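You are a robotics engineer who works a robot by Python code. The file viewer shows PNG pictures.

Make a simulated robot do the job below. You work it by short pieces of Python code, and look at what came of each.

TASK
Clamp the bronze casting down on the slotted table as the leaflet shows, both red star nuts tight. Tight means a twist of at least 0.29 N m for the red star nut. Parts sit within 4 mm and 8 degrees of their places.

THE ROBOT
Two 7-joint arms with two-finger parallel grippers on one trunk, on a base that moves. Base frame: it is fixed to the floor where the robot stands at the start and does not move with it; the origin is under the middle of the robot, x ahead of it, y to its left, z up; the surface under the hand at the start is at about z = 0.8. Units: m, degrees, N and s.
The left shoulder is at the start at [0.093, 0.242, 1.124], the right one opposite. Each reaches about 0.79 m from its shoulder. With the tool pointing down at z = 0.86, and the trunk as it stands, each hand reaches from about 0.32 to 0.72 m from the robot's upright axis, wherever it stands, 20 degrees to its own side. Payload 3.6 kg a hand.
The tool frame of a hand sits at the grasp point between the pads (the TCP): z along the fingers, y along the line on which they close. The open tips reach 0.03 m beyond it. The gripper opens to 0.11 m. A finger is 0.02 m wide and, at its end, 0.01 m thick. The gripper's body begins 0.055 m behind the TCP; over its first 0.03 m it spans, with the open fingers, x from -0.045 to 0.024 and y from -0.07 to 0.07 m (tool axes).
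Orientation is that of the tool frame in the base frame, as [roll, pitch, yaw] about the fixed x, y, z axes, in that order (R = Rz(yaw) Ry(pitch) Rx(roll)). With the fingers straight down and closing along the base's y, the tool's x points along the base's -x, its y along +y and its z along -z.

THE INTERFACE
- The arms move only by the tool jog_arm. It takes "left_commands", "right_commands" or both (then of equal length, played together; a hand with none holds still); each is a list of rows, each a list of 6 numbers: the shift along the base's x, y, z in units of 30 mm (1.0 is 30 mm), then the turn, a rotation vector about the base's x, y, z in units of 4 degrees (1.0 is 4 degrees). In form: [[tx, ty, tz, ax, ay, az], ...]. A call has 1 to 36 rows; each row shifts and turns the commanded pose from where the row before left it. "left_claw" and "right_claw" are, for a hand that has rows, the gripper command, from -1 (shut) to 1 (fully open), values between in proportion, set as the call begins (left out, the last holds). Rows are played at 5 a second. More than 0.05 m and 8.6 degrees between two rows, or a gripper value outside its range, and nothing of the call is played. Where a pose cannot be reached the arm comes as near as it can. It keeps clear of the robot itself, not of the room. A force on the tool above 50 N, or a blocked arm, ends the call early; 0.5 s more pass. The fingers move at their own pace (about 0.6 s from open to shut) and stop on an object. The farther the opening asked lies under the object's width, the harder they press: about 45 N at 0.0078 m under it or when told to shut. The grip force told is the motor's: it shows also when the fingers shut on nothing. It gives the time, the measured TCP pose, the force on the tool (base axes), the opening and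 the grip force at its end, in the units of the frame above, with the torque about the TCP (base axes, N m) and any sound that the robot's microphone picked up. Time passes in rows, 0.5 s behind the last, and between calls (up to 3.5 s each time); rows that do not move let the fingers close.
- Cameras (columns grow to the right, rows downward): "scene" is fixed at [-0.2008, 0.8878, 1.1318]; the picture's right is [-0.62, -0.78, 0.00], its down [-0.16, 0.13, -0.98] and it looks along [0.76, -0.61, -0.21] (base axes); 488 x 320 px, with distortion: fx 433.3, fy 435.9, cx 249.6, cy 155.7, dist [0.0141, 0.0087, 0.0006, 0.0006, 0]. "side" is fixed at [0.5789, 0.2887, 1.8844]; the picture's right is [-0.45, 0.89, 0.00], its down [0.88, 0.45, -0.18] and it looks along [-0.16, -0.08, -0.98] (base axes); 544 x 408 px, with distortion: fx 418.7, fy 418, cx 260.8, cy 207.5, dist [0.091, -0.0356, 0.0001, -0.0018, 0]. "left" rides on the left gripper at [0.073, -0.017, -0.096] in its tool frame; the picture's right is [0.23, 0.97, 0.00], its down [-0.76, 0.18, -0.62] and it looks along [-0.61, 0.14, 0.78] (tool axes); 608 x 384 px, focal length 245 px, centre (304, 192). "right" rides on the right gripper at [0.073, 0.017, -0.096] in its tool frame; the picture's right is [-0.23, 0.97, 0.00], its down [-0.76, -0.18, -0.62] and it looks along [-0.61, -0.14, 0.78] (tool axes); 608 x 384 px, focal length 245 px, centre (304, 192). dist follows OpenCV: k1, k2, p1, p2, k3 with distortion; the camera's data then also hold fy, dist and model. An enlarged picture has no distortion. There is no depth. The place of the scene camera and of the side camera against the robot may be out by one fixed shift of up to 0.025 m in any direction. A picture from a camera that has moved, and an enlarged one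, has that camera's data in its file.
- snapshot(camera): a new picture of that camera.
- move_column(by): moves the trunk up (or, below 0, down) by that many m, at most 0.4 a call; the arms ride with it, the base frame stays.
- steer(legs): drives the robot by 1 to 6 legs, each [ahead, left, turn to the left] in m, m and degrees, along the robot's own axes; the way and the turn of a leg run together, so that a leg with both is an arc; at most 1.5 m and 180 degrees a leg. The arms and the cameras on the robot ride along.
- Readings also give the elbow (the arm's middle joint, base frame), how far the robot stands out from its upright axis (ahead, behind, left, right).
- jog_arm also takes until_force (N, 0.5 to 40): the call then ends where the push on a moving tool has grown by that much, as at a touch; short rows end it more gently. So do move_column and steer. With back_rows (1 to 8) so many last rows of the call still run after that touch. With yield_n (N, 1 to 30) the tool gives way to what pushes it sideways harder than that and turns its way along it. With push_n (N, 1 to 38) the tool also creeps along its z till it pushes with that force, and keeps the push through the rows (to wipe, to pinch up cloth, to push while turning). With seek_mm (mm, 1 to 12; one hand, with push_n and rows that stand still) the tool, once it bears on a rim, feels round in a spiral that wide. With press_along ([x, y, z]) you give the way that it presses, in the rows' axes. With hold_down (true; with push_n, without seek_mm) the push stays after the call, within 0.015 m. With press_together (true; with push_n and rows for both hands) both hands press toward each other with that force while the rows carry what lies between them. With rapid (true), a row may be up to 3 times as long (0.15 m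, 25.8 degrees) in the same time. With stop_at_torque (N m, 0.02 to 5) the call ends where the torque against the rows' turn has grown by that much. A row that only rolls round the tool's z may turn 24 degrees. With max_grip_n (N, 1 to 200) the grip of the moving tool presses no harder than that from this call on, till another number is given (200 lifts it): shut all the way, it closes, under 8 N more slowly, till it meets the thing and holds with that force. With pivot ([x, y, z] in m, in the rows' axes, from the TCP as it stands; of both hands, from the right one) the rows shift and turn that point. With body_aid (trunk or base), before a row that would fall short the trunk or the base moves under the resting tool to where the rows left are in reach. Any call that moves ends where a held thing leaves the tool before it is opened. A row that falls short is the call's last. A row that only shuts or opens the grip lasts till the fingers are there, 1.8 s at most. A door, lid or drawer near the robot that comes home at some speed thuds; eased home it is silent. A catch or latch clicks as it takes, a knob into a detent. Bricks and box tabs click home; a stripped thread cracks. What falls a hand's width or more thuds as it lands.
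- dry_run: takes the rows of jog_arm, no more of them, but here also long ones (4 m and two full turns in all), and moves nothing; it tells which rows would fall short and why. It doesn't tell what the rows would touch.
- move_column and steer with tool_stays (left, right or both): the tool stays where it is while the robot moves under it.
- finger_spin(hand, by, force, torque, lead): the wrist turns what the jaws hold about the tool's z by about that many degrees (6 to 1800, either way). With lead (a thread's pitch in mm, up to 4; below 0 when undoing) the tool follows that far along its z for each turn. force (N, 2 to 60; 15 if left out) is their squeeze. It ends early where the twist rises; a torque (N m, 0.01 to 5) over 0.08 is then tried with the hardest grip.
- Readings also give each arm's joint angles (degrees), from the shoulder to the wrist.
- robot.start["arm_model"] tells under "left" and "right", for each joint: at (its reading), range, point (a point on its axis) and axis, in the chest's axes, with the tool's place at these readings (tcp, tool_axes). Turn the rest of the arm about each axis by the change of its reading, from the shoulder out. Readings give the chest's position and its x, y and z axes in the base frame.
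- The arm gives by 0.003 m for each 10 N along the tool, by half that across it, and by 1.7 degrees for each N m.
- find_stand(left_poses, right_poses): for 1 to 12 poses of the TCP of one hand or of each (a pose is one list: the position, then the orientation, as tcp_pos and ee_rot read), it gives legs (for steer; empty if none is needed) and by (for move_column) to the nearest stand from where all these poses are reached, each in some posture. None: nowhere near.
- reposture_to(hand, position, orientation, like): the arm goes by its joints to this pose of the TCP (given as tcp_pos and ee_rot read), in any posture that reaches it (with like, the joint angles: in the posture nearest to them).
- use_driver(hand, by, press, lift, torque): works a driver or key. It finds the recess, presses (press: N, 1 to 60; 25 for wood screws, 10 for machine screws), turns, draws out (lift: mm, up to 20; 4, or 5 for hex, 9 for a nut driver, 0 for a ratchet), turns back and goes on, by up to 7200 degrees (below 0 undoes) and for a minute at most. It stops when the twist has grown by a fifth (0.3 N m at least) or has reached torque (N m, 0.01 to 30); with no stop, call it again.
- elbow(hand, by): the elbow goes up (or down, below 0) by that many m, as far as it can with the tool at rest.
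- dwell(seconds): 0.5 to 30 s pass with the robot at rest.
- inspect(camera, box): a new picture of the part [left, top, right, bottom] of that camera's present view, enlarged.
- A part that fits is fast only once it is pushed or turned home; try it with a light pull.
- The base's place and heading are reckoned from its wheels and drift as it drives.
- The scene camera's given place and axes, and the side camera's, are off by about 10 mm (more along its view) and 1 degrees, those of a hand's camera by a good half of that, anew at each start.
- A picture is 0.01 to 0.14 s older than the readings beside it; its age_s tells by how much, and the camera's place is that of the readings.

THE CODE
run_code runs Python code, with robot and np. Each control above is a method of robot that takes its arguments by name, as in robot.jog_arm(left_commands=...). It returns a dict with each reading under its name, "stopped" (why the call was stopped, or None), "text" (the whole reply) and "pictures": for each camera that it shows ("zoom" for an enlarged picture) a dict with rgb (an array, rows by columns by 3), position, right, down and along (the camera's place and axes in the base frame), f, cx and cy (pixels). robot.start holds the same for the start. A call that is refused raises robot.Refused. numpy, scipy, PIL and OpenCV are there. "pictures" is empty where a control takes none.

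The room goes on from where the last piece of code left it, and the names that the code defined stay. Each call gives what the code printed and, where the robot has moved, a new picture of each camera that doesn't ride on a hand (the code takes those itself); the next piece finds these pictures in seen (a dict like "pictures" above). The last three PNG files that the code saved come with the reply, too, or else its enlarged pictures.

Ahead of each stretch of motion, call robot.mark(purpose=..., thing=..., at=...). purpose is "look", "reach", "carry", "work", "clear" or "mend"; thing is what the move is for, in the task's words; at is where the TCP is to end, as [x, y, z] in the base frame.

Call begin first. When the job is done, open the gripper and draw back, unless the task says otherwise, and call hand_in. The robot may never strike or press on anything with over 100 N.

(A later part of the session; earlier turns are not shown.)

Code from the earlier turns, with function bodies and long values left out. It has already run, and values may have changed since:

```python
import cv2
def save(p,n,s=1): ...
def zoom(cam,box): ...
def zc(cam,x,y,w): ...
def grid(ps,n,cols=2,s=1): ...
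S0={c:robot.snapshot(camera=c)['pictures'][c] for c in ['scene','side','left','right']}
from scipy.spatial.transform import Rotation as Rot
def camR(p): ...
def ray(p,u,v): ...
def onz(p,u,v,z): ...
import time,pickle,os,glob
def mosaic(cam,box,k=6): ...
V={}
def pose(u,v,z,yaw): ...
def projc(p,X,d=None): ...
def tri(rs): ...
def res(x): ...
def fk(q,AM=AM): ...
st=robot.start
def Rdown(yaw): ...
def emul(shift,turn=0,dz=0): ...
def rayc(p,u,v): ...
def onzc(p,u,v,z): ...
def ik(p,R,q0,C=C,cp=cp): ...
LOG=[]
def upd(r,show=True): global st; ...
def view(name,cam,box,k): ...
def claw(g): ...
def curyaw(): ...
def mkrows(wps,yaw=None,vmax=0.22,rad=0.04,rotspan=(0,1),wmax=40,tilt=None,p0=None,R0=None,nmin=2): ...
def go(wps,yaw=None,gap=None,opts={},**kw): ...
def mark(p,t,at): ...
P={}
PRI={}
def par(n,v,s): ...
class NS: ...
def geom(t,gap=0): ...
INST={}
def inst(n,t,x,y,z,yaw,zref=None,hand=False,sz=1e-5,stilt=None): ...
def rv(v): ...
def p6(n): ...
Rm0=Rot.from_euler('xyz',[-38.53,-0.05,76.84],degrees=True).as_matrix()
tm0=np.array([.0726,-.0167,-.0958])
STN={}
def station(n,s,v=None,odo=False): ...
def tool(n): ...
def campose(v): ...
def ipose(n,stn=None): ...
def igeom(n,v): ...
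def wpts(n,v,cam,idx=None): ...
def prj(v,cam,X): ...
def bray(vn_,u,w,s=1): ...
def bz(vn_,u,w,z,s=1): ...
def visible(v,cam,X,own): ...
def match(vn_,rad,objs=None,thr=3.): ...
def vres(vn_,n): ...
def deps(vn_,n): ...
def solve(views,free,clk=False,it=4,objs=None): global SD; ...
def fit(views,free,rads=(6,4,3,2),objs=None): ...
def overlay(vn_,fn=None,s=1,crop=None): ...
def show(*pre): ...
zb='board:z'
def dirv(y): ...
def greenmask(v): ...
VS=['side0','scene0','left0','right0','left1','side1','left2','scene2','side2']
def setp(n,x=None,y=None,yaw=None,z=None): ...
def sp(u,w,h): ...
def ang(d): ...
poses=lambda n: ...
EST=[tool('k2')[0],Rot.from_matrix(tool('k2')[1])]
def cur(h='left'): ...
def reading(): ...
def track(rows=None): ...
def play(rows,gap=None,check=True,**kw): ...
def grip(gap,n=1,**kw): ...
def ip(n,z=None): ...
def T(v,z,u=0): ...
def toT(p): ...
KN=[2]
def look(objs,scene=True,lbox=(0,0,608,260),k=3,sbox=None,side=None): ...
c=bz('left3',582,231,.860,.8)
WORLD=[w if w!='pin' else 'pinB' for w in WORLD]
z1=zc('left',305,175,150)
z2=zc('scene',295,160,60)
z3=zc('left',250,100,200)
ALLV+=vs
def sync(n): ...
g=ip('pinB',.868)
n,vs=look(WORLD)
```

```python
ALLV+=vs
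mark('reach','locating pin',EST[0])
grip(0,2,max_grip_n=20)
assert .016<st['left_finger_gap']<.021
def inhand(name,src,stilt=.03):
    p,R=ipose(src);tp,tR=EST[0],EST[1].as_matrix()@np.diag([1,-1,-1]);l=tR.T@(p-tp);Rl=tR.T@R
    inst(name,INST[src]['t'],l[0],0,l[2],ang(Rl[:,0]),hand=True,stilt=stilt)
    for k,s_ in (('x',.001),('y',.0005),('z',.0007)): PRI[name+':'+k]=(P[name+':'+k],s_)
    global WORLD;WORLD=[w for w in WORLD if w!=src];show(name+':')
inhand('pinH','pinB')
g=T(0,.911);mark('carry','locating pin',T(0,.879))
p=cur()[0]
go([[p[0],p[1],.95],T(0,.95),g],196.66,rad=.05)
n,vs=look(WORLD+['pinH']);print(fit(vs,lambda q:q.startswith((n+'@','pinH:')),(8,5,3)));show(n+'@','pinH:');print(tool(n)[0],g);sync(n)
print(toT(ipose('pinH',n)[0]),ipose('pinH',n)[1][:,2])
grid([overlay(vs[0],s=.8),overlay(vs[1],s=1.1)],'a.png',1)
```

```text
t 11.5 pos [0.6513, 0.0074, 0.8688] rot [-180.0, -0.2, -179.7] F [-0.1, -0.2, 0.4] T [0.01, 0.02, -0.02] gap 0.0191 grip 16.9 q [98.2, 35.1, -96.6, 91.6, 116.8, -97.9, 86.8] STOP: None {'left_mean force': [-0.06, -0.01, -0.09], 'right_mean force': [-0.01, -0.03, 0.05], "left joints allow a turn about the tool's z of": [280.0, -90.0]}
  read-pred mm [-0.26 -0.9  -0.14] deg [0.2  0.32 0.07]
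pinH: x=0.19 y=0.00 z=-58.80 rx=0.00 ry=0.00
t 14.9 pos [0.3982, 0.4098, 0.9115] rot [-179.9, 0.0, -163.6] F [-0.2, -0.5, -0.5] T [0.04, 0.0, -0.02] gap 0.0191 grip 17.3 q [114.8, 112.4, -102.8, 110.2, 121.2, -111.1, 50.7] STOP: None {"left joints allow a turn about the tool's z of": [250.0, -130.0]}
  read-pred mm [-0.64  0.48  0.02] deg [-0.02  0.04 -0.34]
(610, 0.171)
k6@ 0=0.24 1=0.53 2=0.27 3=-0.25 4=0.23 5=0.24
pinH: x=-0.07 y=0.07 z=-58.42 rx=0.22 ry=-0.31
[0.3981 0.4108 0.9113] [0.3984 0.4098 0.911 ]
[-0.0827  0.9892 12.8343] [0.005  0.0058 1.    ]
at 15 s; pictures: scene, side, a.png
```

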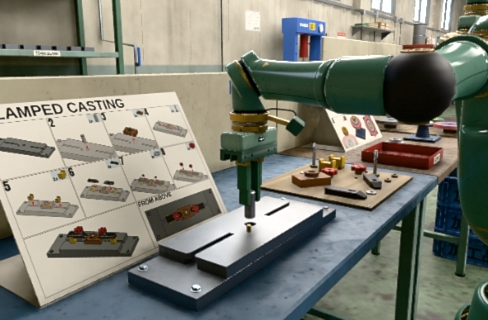

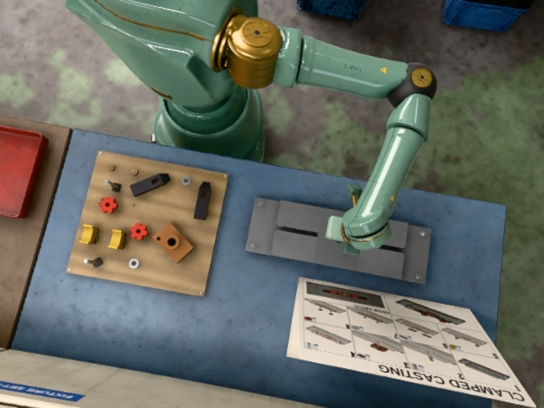

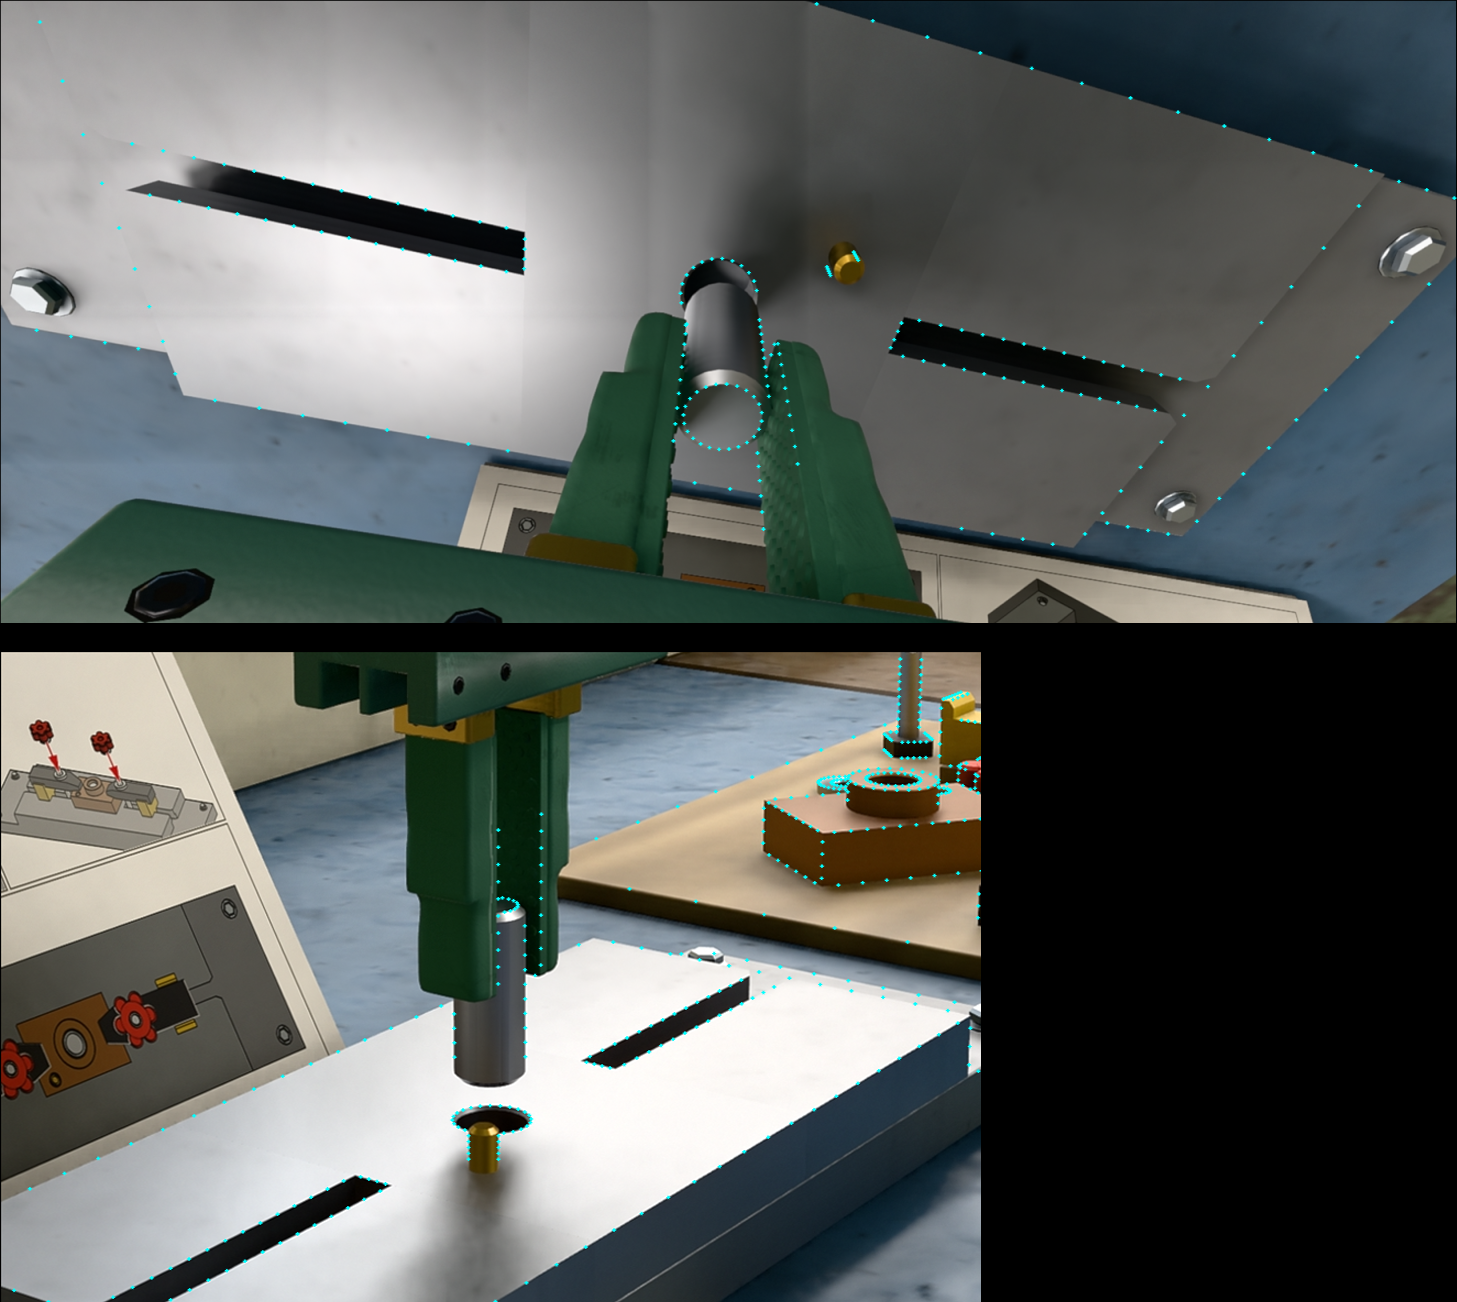

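```python
ALLV+=vs
t0=time.time();print(fit(ALLV,lambda q:True,(2.5,)),time.time()-t0);show('mount#','table:','board:','table.','pinH:',*['k%d@'%i for i in (1,2,4,5,6)]);sync(n)
def held(nH):
    I=INST[nH];p=np.array([P[nH+':x'],P[nH+':y'],P[nH+':z']]);R=rv([P.get(nH+':rx',0),P.get(nH+':ry',0),0])@rv([0,0,P.get(nH+':yaw',0)]);F=np.diag([1,-1,-1]);return F@p,F@R
def aim(nH,pos,yaw,level=1.):
    # TCP position and tilt that put the held part's origin at pos, upright, with the tool at this yaw
    l,Rl=held(nH);R=Rdown(yaw);ax=(R@Rl)[:,2];tilt=np.cross(ax,[0,0,1])*level
    return np.array(pos)-rv(tilt)@R@l,tilt
def where(nH):
    l,Rl=held(nH);R=EST[1].as_matrix();Rt=ipose('table')[1].T@R@Rl
    print(nH,'in table frame mm',toT(EST[0]+R@l).round(2),'yaw',round(ang(Rt[:,0]),2),'lean',np.degrees(Rt[:2,2]).round(2))
where('pinH')
a,tl=aim('pinH',T(0,.845),196.66,.7);b,_=aim('pinH',T(0,.816),196.66,.7)
mark('carry','locating pin',aim('pinH',T(0,.82),196.66)[0])
r=go([a,b],196.66,tilt=tl,vmax=.025,rad=.002,rotspan=(0,.2),opts=dict(until_force=6));where('pinH')
```

```text
(9144, 0.178) 2.470865488052368
mount# 0=-0.10 1=4.11 2=8.02 3=16.82 4=9.00 5=2.68 f=0.14
table: x=398.15 y=409.27 z=839.90 yaw=16.68
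board: x=573.39 y=-36.54 z=809.70 yaw=16.70
table. L=224.80 W=70.03 L2=159.98 h=20.42 h0=20.00 sw=6.07 s0=54.81 rh=11.02 bx=-18.42 by=30.16 br=3.99 bh=13.00
pinH: x=-0.04 y=0.16 z=-58.39 rx=0.28 ry=-0.14
k1@ 0=-0.17 1=-0.59 2=-0.07 3=-0.68 4=0.62 5=0.12
k2@ 0=-0.03 1=-0.36 2=-0.16 3=0.01 4=-0.38 5=0.03
k4@ 0=-0.44 1=0.69 2=-0.29 3=0.08 4=-0.21 5=-0.75
k5@ 0=0.49 1=0.11 2=0.41 3=0.44 4=-0.45 5=-0.27
k6@ 0=0.03 1=0.09 2=0.07 3=-0.18 4=0.34 5=0.50
pinH in table frame mm [-0.01  0.94 12.8 ] yaw 179.67 lean [0.21 0.29]
t 17.6 pos [0.3982, 0.409, 0.8788] rot [179.7, 0.3, -163.0] F [-2.7, 0.7, 1.4] T [-0.02, 0.1, 0.0] gap 0.0191 grip 17.5 q [115.4, 112.3, -108.8, 110.0, 115.1, -103.5, 47.9] STOP: stopped in row 10 (left hand): the force on the tool changed by as much as was asked; the commanded pose now lies on the row's line, as far along as the tool got {"left joints allow a turn about the tool's z of": [230.0, -130.0], 'stopped in row 10 (left hand)': "the force on the tool changed by as much as was asked; the commanded pose now lies on the row's line, as far along as the tool got"}
pinH in table frame mm [  0.33   0.27 -19.6 ] yaw -179.75 lean [-0.09 -0.02]
at 18 s; pictures: scene, side
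```

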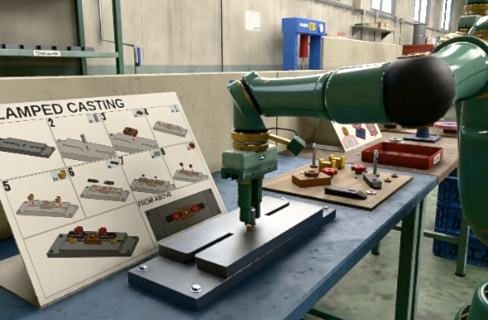

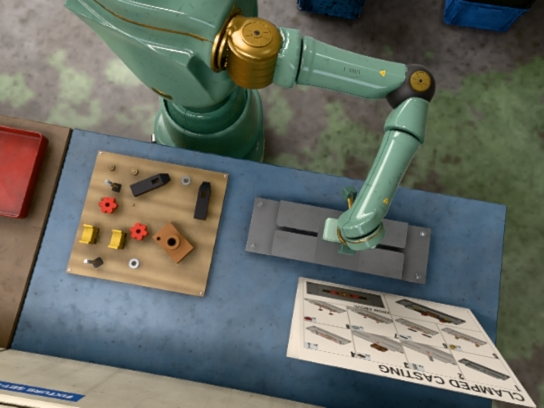

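```python
c=T(0,0);inst('pinT','pin',c[0],c[1],.820,0);WORLD.append('pinT')
def yawof(n): return np.degrees(P[n+':yaw'])
def release_go(wps,yaw,gap,**kw):
    return play([[0.]*6]+mkrows(wps,yaw,**kw),gap)
def quality(vs,o):
    out=[]
    for k in vs:
        v=V[k];cam=campose(v);X,_=wpts(o,v,cam);uv=prj(v,cam,X);H_,W_=v['rgb'].shape[:2]
        nv=(visible(v,cam,X,o)&(uv[:,0]>8)&(uv[:,1]>8)&(uv[:,0]<W_-8)&(uv[:,1]<H_-8)).sum()
        out.append((int((np.abs(vres(k,o))<.8).sum()) if o in v['M'] else 0,int(nv)))
    return out
def check(objs_free=(),extra=(),rads=(8,5,3),pic=True,**kw):
    global n,vs
    n,vs=look(WORLD+list(extra),**kw)
    before={o:ipose(o,n)[0] for o in objs_free}
    print('fit',fit(vs,lambda q:q.startswith((n+'@',)+tuple(o+':' for o in objs_free)),rads));show(n+'@',*[o+':' for o in objs_free])
    for o in objs_free: print(' ',o,'moved',((ipose(o,n)[0]-before[o])*1000).round(2),'quality',quality(vs,o))
    print('  est change',((tool(n)[0]-EST[0])*1000).round(2));sync(n)
    if pic: grid([overlay(vs[0],s=.8),overlay(vs[1],s=1.05)],'a.png',1)
p=cur()[0];g=ip('cast',.844);mark('reach','bronze casting',g)
release_go([[p[0],p[1],.945],ip('cast',.945),ip('cast',.89)],yawof('cast'),.082,rad=.04,rotspan=(.08,.92))
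check(['cast'])
```

```text
t 21.6 pos [0.5941, 0.0427, 0.8894] rot [-179.8, 0.2, -109.4] F [-0.3, -0.3, 0.8] T [-0.03, -0.02, 0.02] gap 0.0821 grip 0.1 q [101.3, 47.0, -97.7, 109.1, 117.1, -99.2, 163.4] STOP: None {"left joints allow a turn about the tool's z of": [360.0, -10.0]}
  read-pred mm [ 0.52 -2.18 -0.68] deg [ 0.16 -0.26 -0.2 ]
fit (1171, 0.207)
k7@ 0=-0.57 1=0.51 2=0.09 3=2.18 4=0.21 5=-0.02
cast: x=593.56 y=45.05 yaw=250.83
  cast moved [-0.    0.02  0.  ] quality [(108, 125), (109, 122)]
  est change [-0.57  0.51  0.09]
at 22 s; pictures: scene, side, a.png
```

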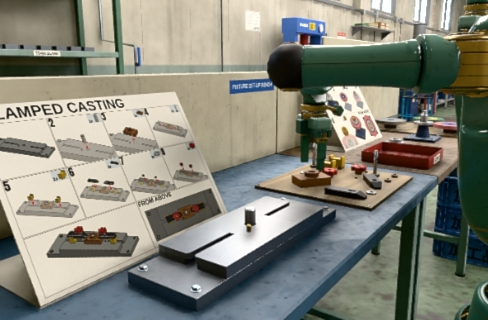

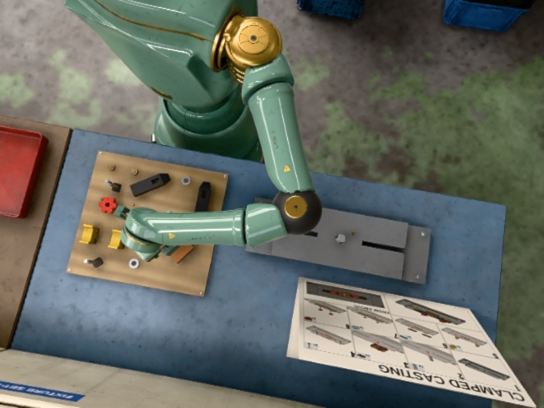

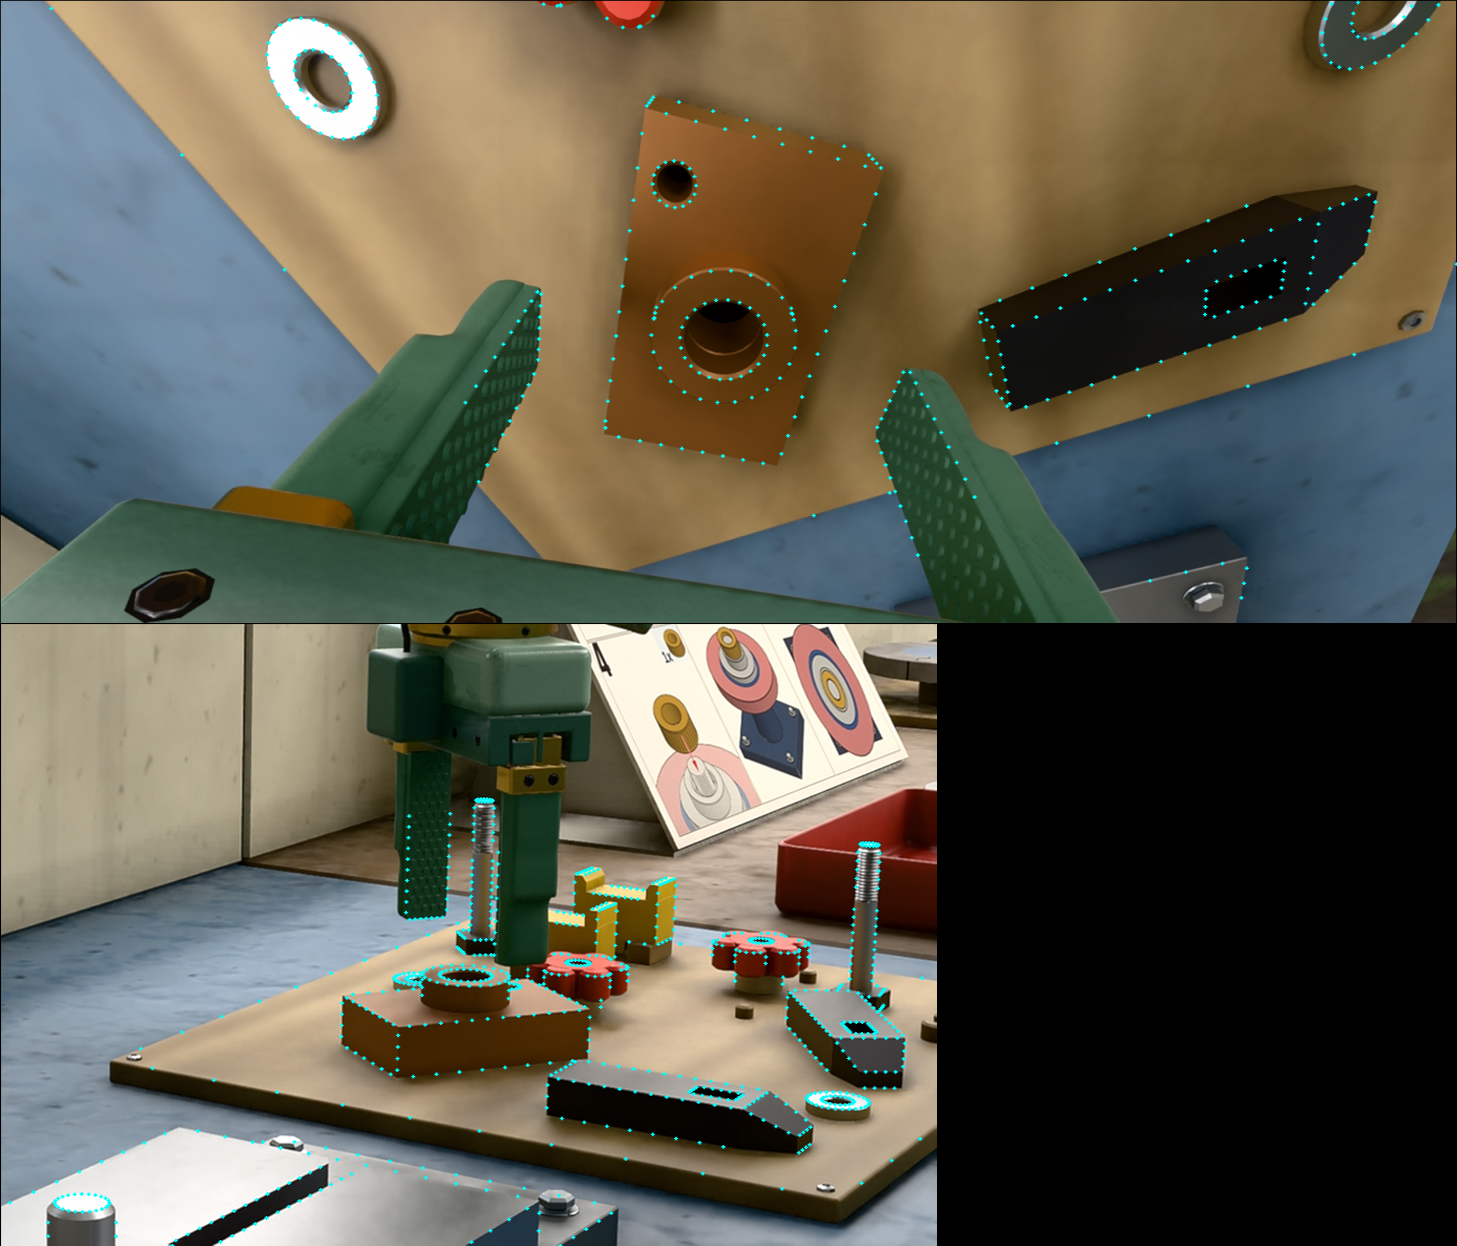

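```python
ALLV+=vs
def good(o,fr=.5):
    q=quality(vs,o)[0];assert q[0]>fr*q[1] and q[1]>8,('not where expected',o,q)
g=ip('cast',.844)
go([ip('cast',.87),g],yawof('cast'),vmax=.1,rad=.005)
check(['cast']);good('cast');print((EST[0]-g)*1000)
grip(0,2,max_grip_n=200)
assert .05<st['left_finger_gap']<.058
inhand('castH','cast')
yB=yawof('table')+90
p=cur()[0];mark('carry','bronze casting',T(0,.874))
go([[p[0],p[1],.945],T(0,.945),aim('castH',T(0,.880),yB)[0]],yB,rad=.05,rotspan=(.05,.93),vmax=.2)
check(['castH'],['castH']);where('castH')
```

```text
t 23.1 pos [0.5948, 0.0455, 0.8443] rot [180.0, -0.1, -109.0] F [0.1, 0.2, 0.1] T [0.01, 0.0, 0.02] gap 0.0821 grip 0.0 q [95.3, 46.3, -98.4, 106.7, 110.3, -94.3, 160.6] STOP: None {"left joints allow a turn about the tool's z of": [340.0, -10.0]}
  read-pred mm [ 0.7   0.58 -0.1 ] deg [-0.07  0.1   0.13]
fit (989, 0.217)
k8@ 0=-0.46 1=0.04 2=-0.38 3=0.59 4=1.14 5=-0.37
cast: x=593.45 y=45.13 yaw=250.86
  cast moved [-0.11  0.08  0.  ] quality [(85, 112), (84, 86)]
  est change [-0.11  0.34 -0.43]
[ 0.2446  0.6278 -0.4781]
t 24.1 pos [0.594, 0.0445, 0.8429] rot [180.0, -0.1, -109.0] F [-1.3, 1.0, -0.5] T [-0.16, 0.27, -0.1] gap 0.0559 grip 45.9 q [95.2, 46.3, -98.4, 106.7, 110.2, -94.2, 160.7] STOP: None {'left_mean force': [0.0, -0.66, -0.04], 'right_mean force': [0.01, -0.04, -0.18], "left joints allow a turn about the tool's z of": [340.0, -10.0]}
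  read-pred mm [ 0.1  -0.15 -1.28] deg [-0.04 -0.08  0.05]
castH: x=0.52 y=0.00 z=-33.19 yaw=-0.11 rx=0.00 ry=0.00
t 29.0 pos [0.3973, 0.4095, 0.914] rot [-179.8, -0.1, 106.6] F [0.6, 0.4, -9.1] T [0.02, 0.01, -0.02] gap 0.0559 grip 44.8 q [103.3, 111.7, -94.5, 110.5, 121.9, -105.9, -41.1] STOP: None {"left joints allow a turn about the tool's z of": [160.0, -220.0]}
  read-pred mm [-0.64  1.28  0.69] deg [ 0.03  0.16 -0.14]
fit (543, 0.178)
k9@ 0=0.78 1=-0.59 2=0.22 3=-0.27 4=-0.10 5=-0.20
castH: x=-0.17 y=0.06 z=-33.08 yaw=-0.15 rx=0.23 ry=0.11
  castH moved [ 0.92 -1.28  0.33] quality [(95, 110), (105, 108)]
  est change [ 0.78 -0.59  0.22]
castH in table frame mm [ 0.18 -0.03 41.12] yaw 89.7 lean [0.38 0.05]
at 29 s; pictures: scene, side, a.png
```

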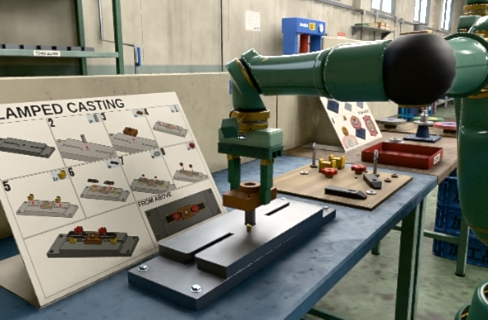

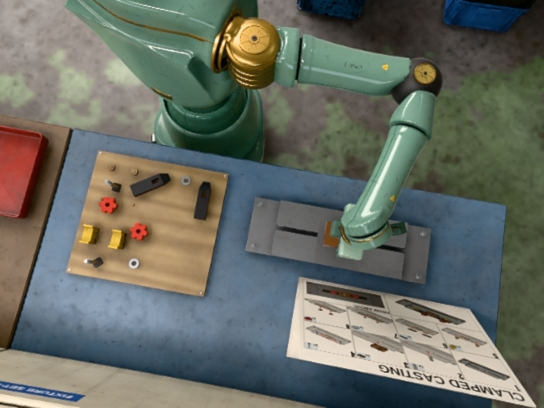

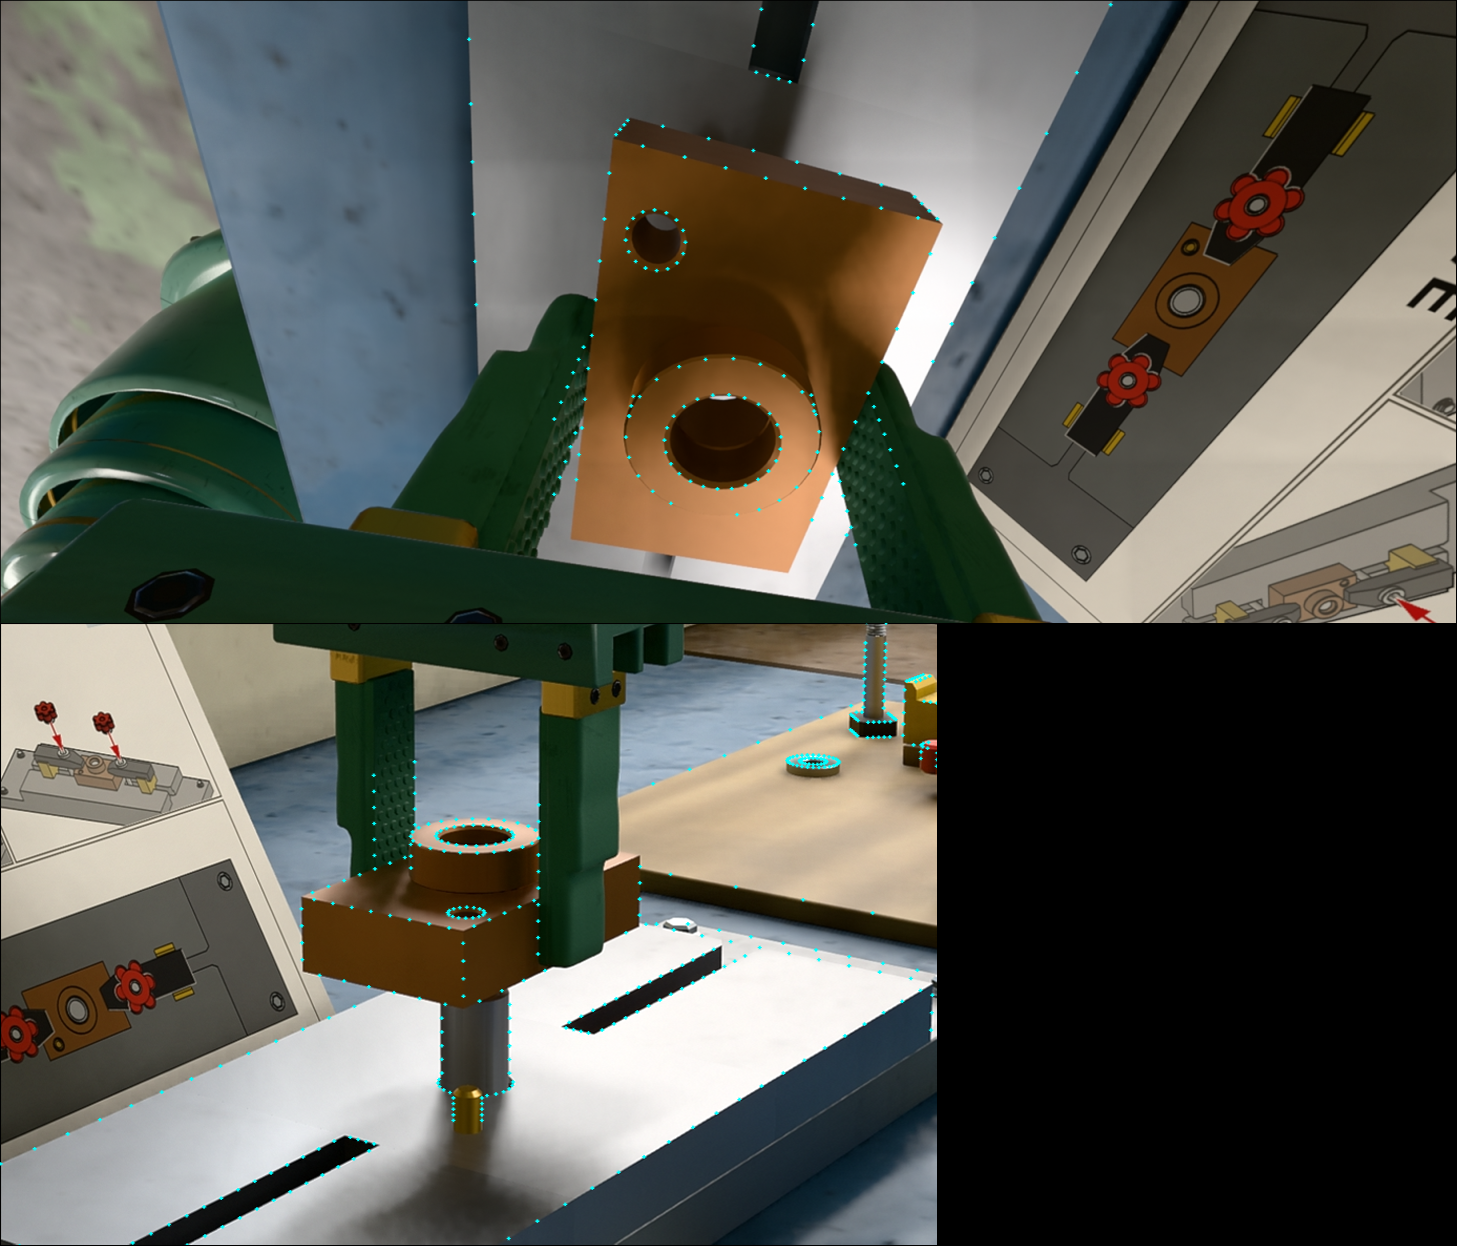

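```python
ALLV+=vs
y=yB+.15
a,tl=aim('castH',T(0,.874),y);b,_=aim('castH',T(0,.837),y)
r=go([a,b],y,tilt=tl,vmax=.025,rad=.002,rotspan=(0,.2),opts=dict(until_force=12));where('castH')
check(['castH'],['castH']);where('castH')
grid([zc('scene',183,255,60),zc('side',117,186,40),zc('side',96,263,40),zc('scene',313,163,30)],'b.png',2,1.4)
```

```text
t 31.4 pos [0.3981, 0.4085, 0.8737] rot [179.8, 0.0, 107.0] F [-0.7, 1.7, 0.2] T [0.2, 0.34, 0.05] gap 0.0559 grip 44.8 q [105.4, 111.0, -103.8, 109.6, 114.4, -96.5, -44.8] STOP: None {"left joints allow a turn about the tool's z of": [130.0, -220.0]}
  read-pred mm [ 0.12 -0.3   3.15] deg [-0.12  0.03  0.14]
castH in table frame mm [ 0.01 -0.35  0.25] yaw 90.07 lean [0.03 0.05]
fit (394, 0.195)
k10@ 0=0.19 1=0.23 2=-0.22 3=-0.25 4=-0.01 5=0.73
castH: x=-0.14 y=0.03 z=-33.04 yaw=-0.10 rx=0.18 ry=-0.00
  castH moved [ 0.21  0.27 -0.18] quality [(93, 110), (102, 107)]
  est change [ 0.19  0.23 -0.22]
castH in table frame mm [ 0.26 -0.19  0.06] yaw 90.24 lean [0.02 0.01]
at 31 s; pictures: scene, side, a.png, b.png
```

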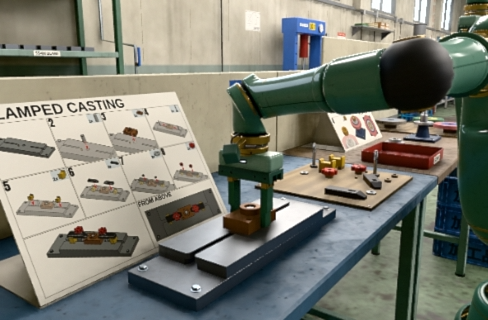

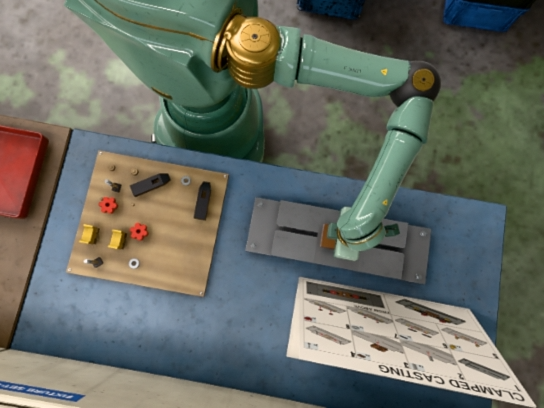

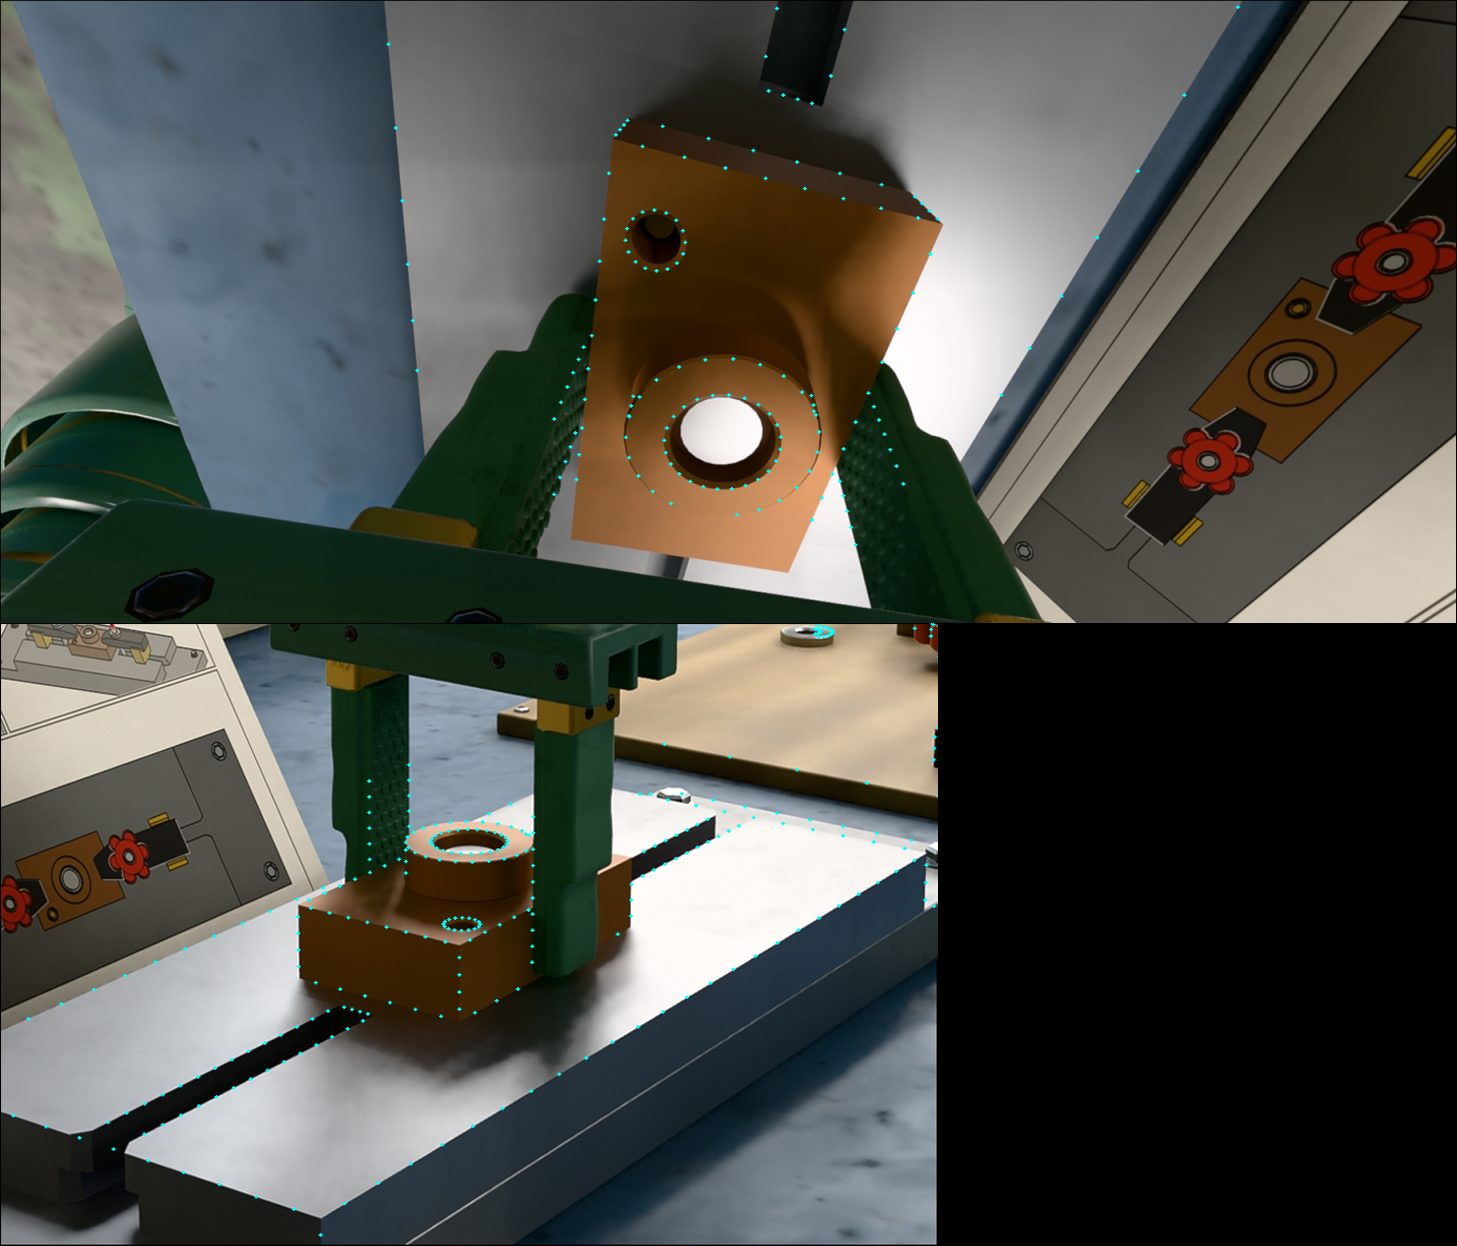

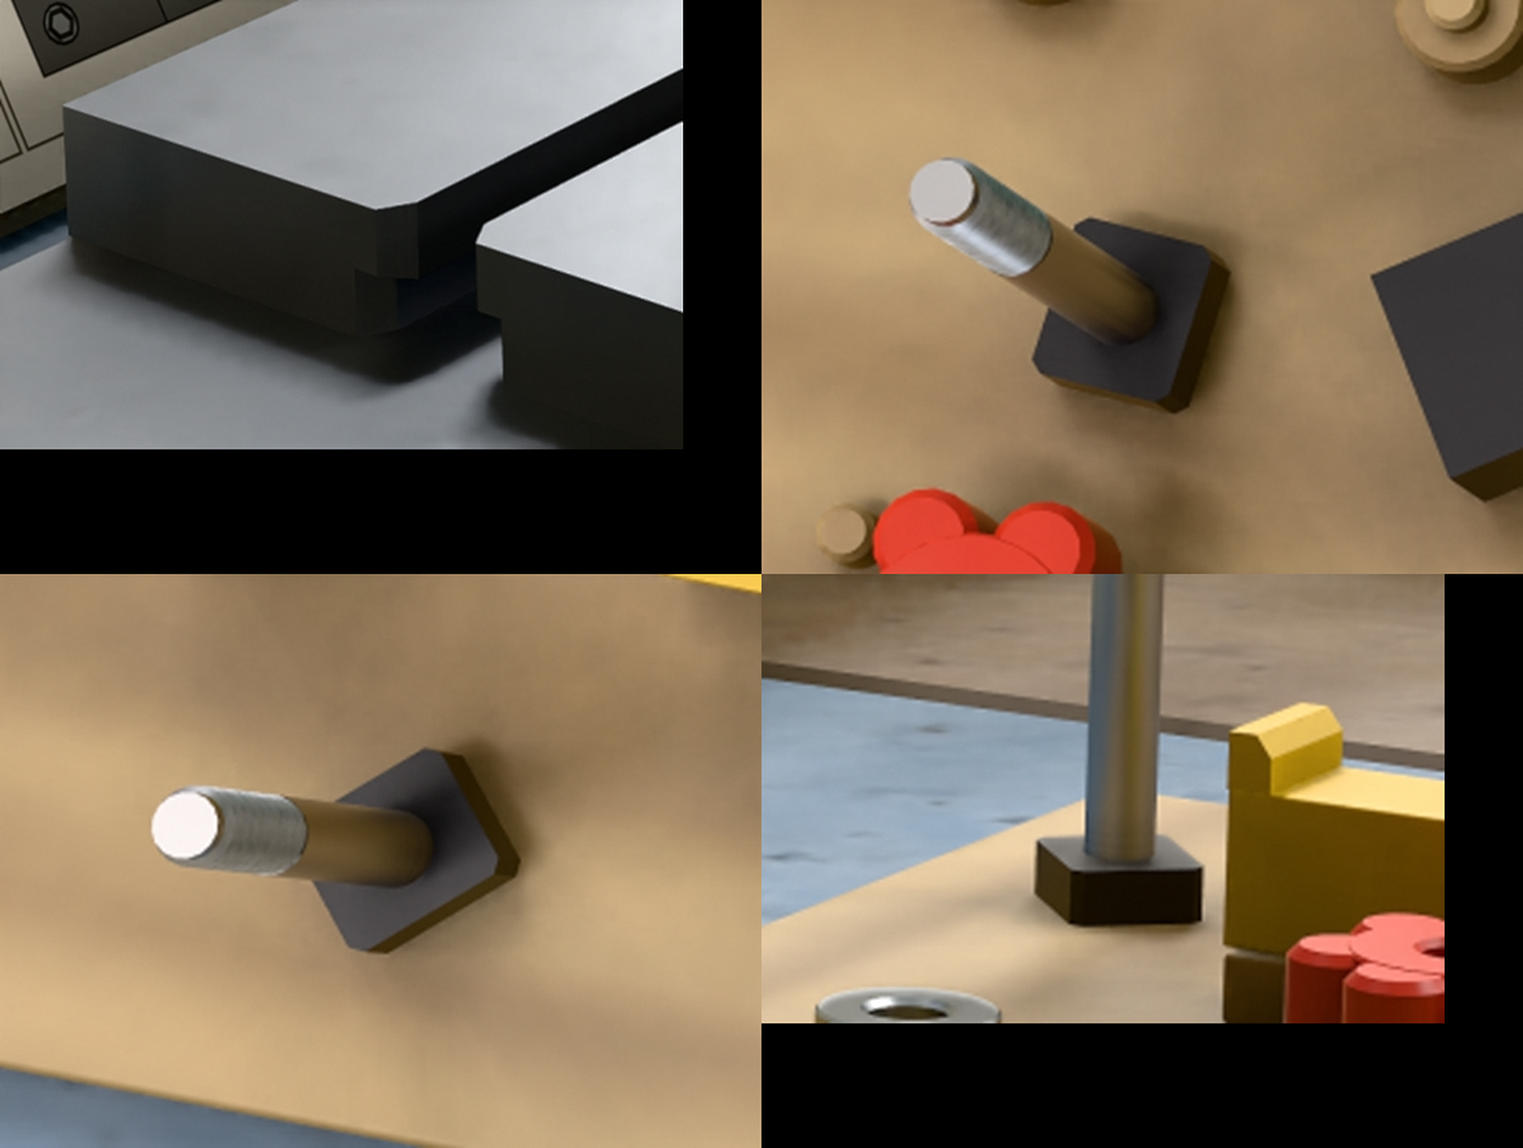

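```python
ALLV+=vs
setp('b2',yaw=114.64);par('bolt.a',.0095,.002);par('bolt.b',.011,.002)
print(fit(ALLV,lambda q:q.startswith(('b1:','b2:','bolt.')),(4,3,2),objs=['b1','b2']));show('bolt.','b1:','b2:')
z=zc('scene',183,255,60);z['cam']='scene';V['mouth']=z
def onv(u,w,v0):
    o,d=bray('mouth',u,w,1.4);o=toT(o);d=ipose('table')[1].T@d;return (o+d*(v0-o[1])/d[1]).round(2)
def onu(u,w,u0):
    o,d=bray('mouth',u,w,1.4);o=toT(o);d=ipose('table')[1].T@d;return (o+d*(u0-o[0])/d[0]).round(2)
for q in [(378,210),(378,276),(357,270),(357,333),(476,241),(477,311),(501,318),(503,381)]: print(q,onv(*q,160))
print(onu(417,203,6),onu(418,278,6),onv(398,285,156),onv(398,328,156))
im=np.clip((z['rgb']/255.)**.5*330,0,255).astype(np.uint8)
grid([cv2.resize(im,None,fx=1.4,fy=1.4,interpolation=cv2.INTER_CUBIC),overlay('side0',s=4,crop=(270,220,420,330)),overlay('side0',s=4,crop=(160,670,310,780)),overlay('left5',s=2.5,crop=(300,480,560,660))],'a.png',2)
```

```text
(1317, 0.152)
bolt. r=4.99 h=75.94 rt=4.01 a=9.61 b=11.04 hh=7.84
b1: x=720.62 y=-98.64 yaw=58.78
b2: x=535.21 y=-154.75 yaw=103.29
(378, 210) [  8.71 160.     0.14]
(378, 276) [  9.1  160.    -9.62]
(357, 270) [ 13.01 160.    -9.81]
(357, 333) [ 13.4  160.   -19.22]
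(476, 241) [ -9.15 160.     0.39]
(477, 311) [ -8.99 160.    -9.77]
(501, 318) [-13.29 160.    -9.59]
(503, 381) [-13.36 160.   -18.69]
[  6.   155.19   0.09] [  6.   155.43 -10.84] [  9.24 156.   -12.54] [  9.49 156.   -18.97]
at 31 s; pictures: a.png
```

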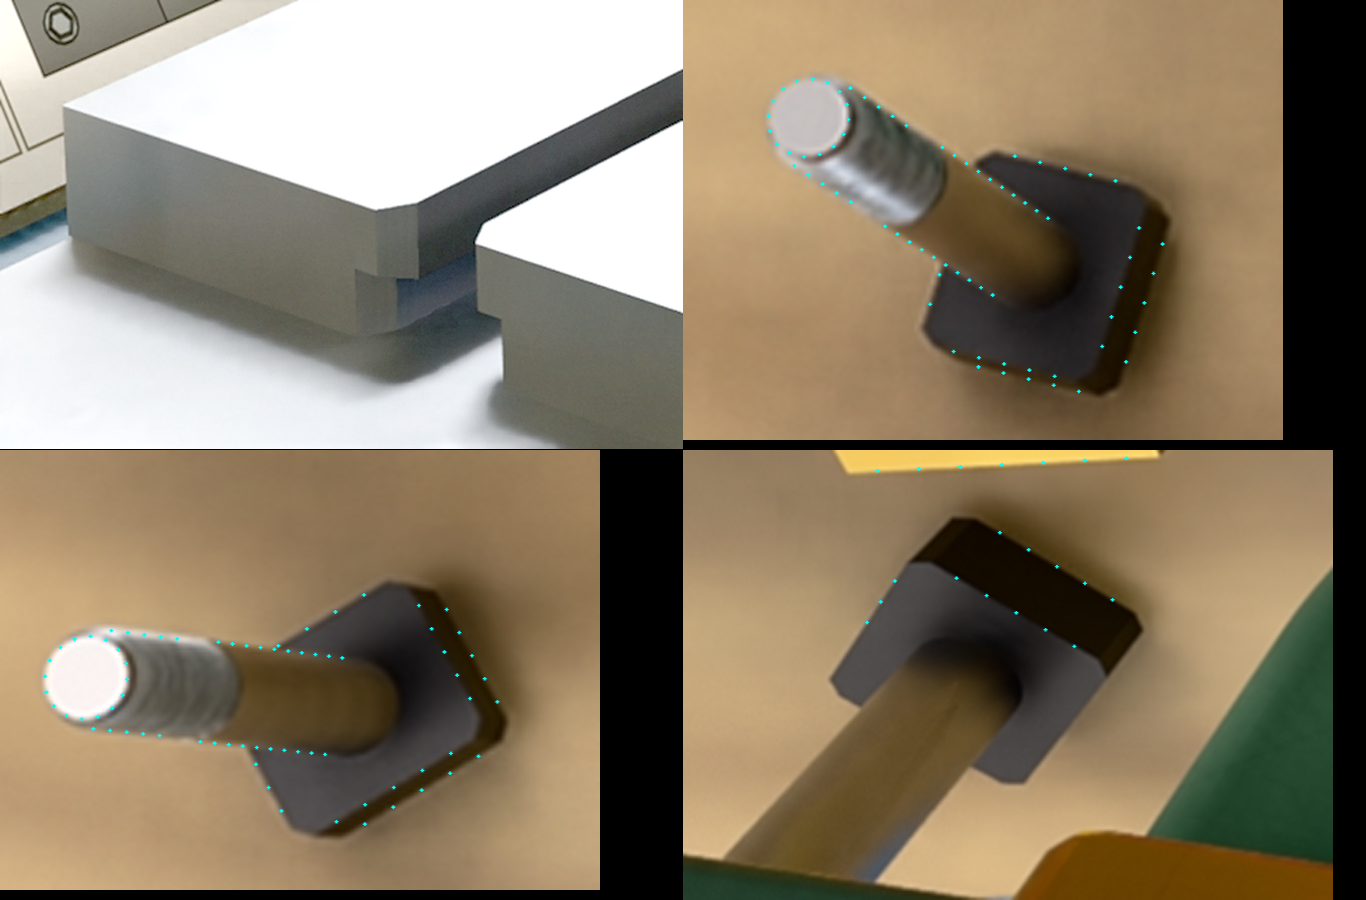

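```python
c=T(0,0);inst('castT','cast',c[0],c[1],0,yB,'table:z');WORLD.append('castT')
p,R=cur();g=ip('b2',.882);mark('reach','T-bolt',g);y=yawof('b2')+90
rows=[[0,0,.002/.03,0,0,0],[0.]*6]+mkrows([[p[0],p[1],.96],ip('b2',.96),ip('b2',.93)],y,rad=.045,rotspan=(.08,.92))
play(rows,.074)
check(['b2']);print((EST[0]-ip('b2',.93))*1000)
```

```text
t 36.0 pos [0.5346, -0.1564, 0.9306] rot [179.8, -0.2, -166.7] F [-0.9, -0.4, -0.7] T [-0.02, -0.01, 0.0] gap 0.074 grip 0.2 q [103.4, 15.9, -92.8, 106.3, 124.5, -105.9, 137.1] STOP: None {"left joints allow a turn about the tool's z of": [340.0, -90.0]}
  read-pred mm [-0.85 -2.01 -2.9 ] deg [ 0.15  0.24 -0.  ]
fit (1075, 0.217)
k11@ 0=0.74 1=0.67 2=0.02 3=0.92 4=-1.61 5=1.00
b2: x=535.26 y=-154.71 yaw=103.16
  b2 moved [0.05 0.04 0.  ] quality [(60, 73), (62, 62)]
  est change [0.74 0.67 0.02]
[-0.1617 -1.3791 -0.8844]
at 36 s; pictures: scene, side, a.png
```

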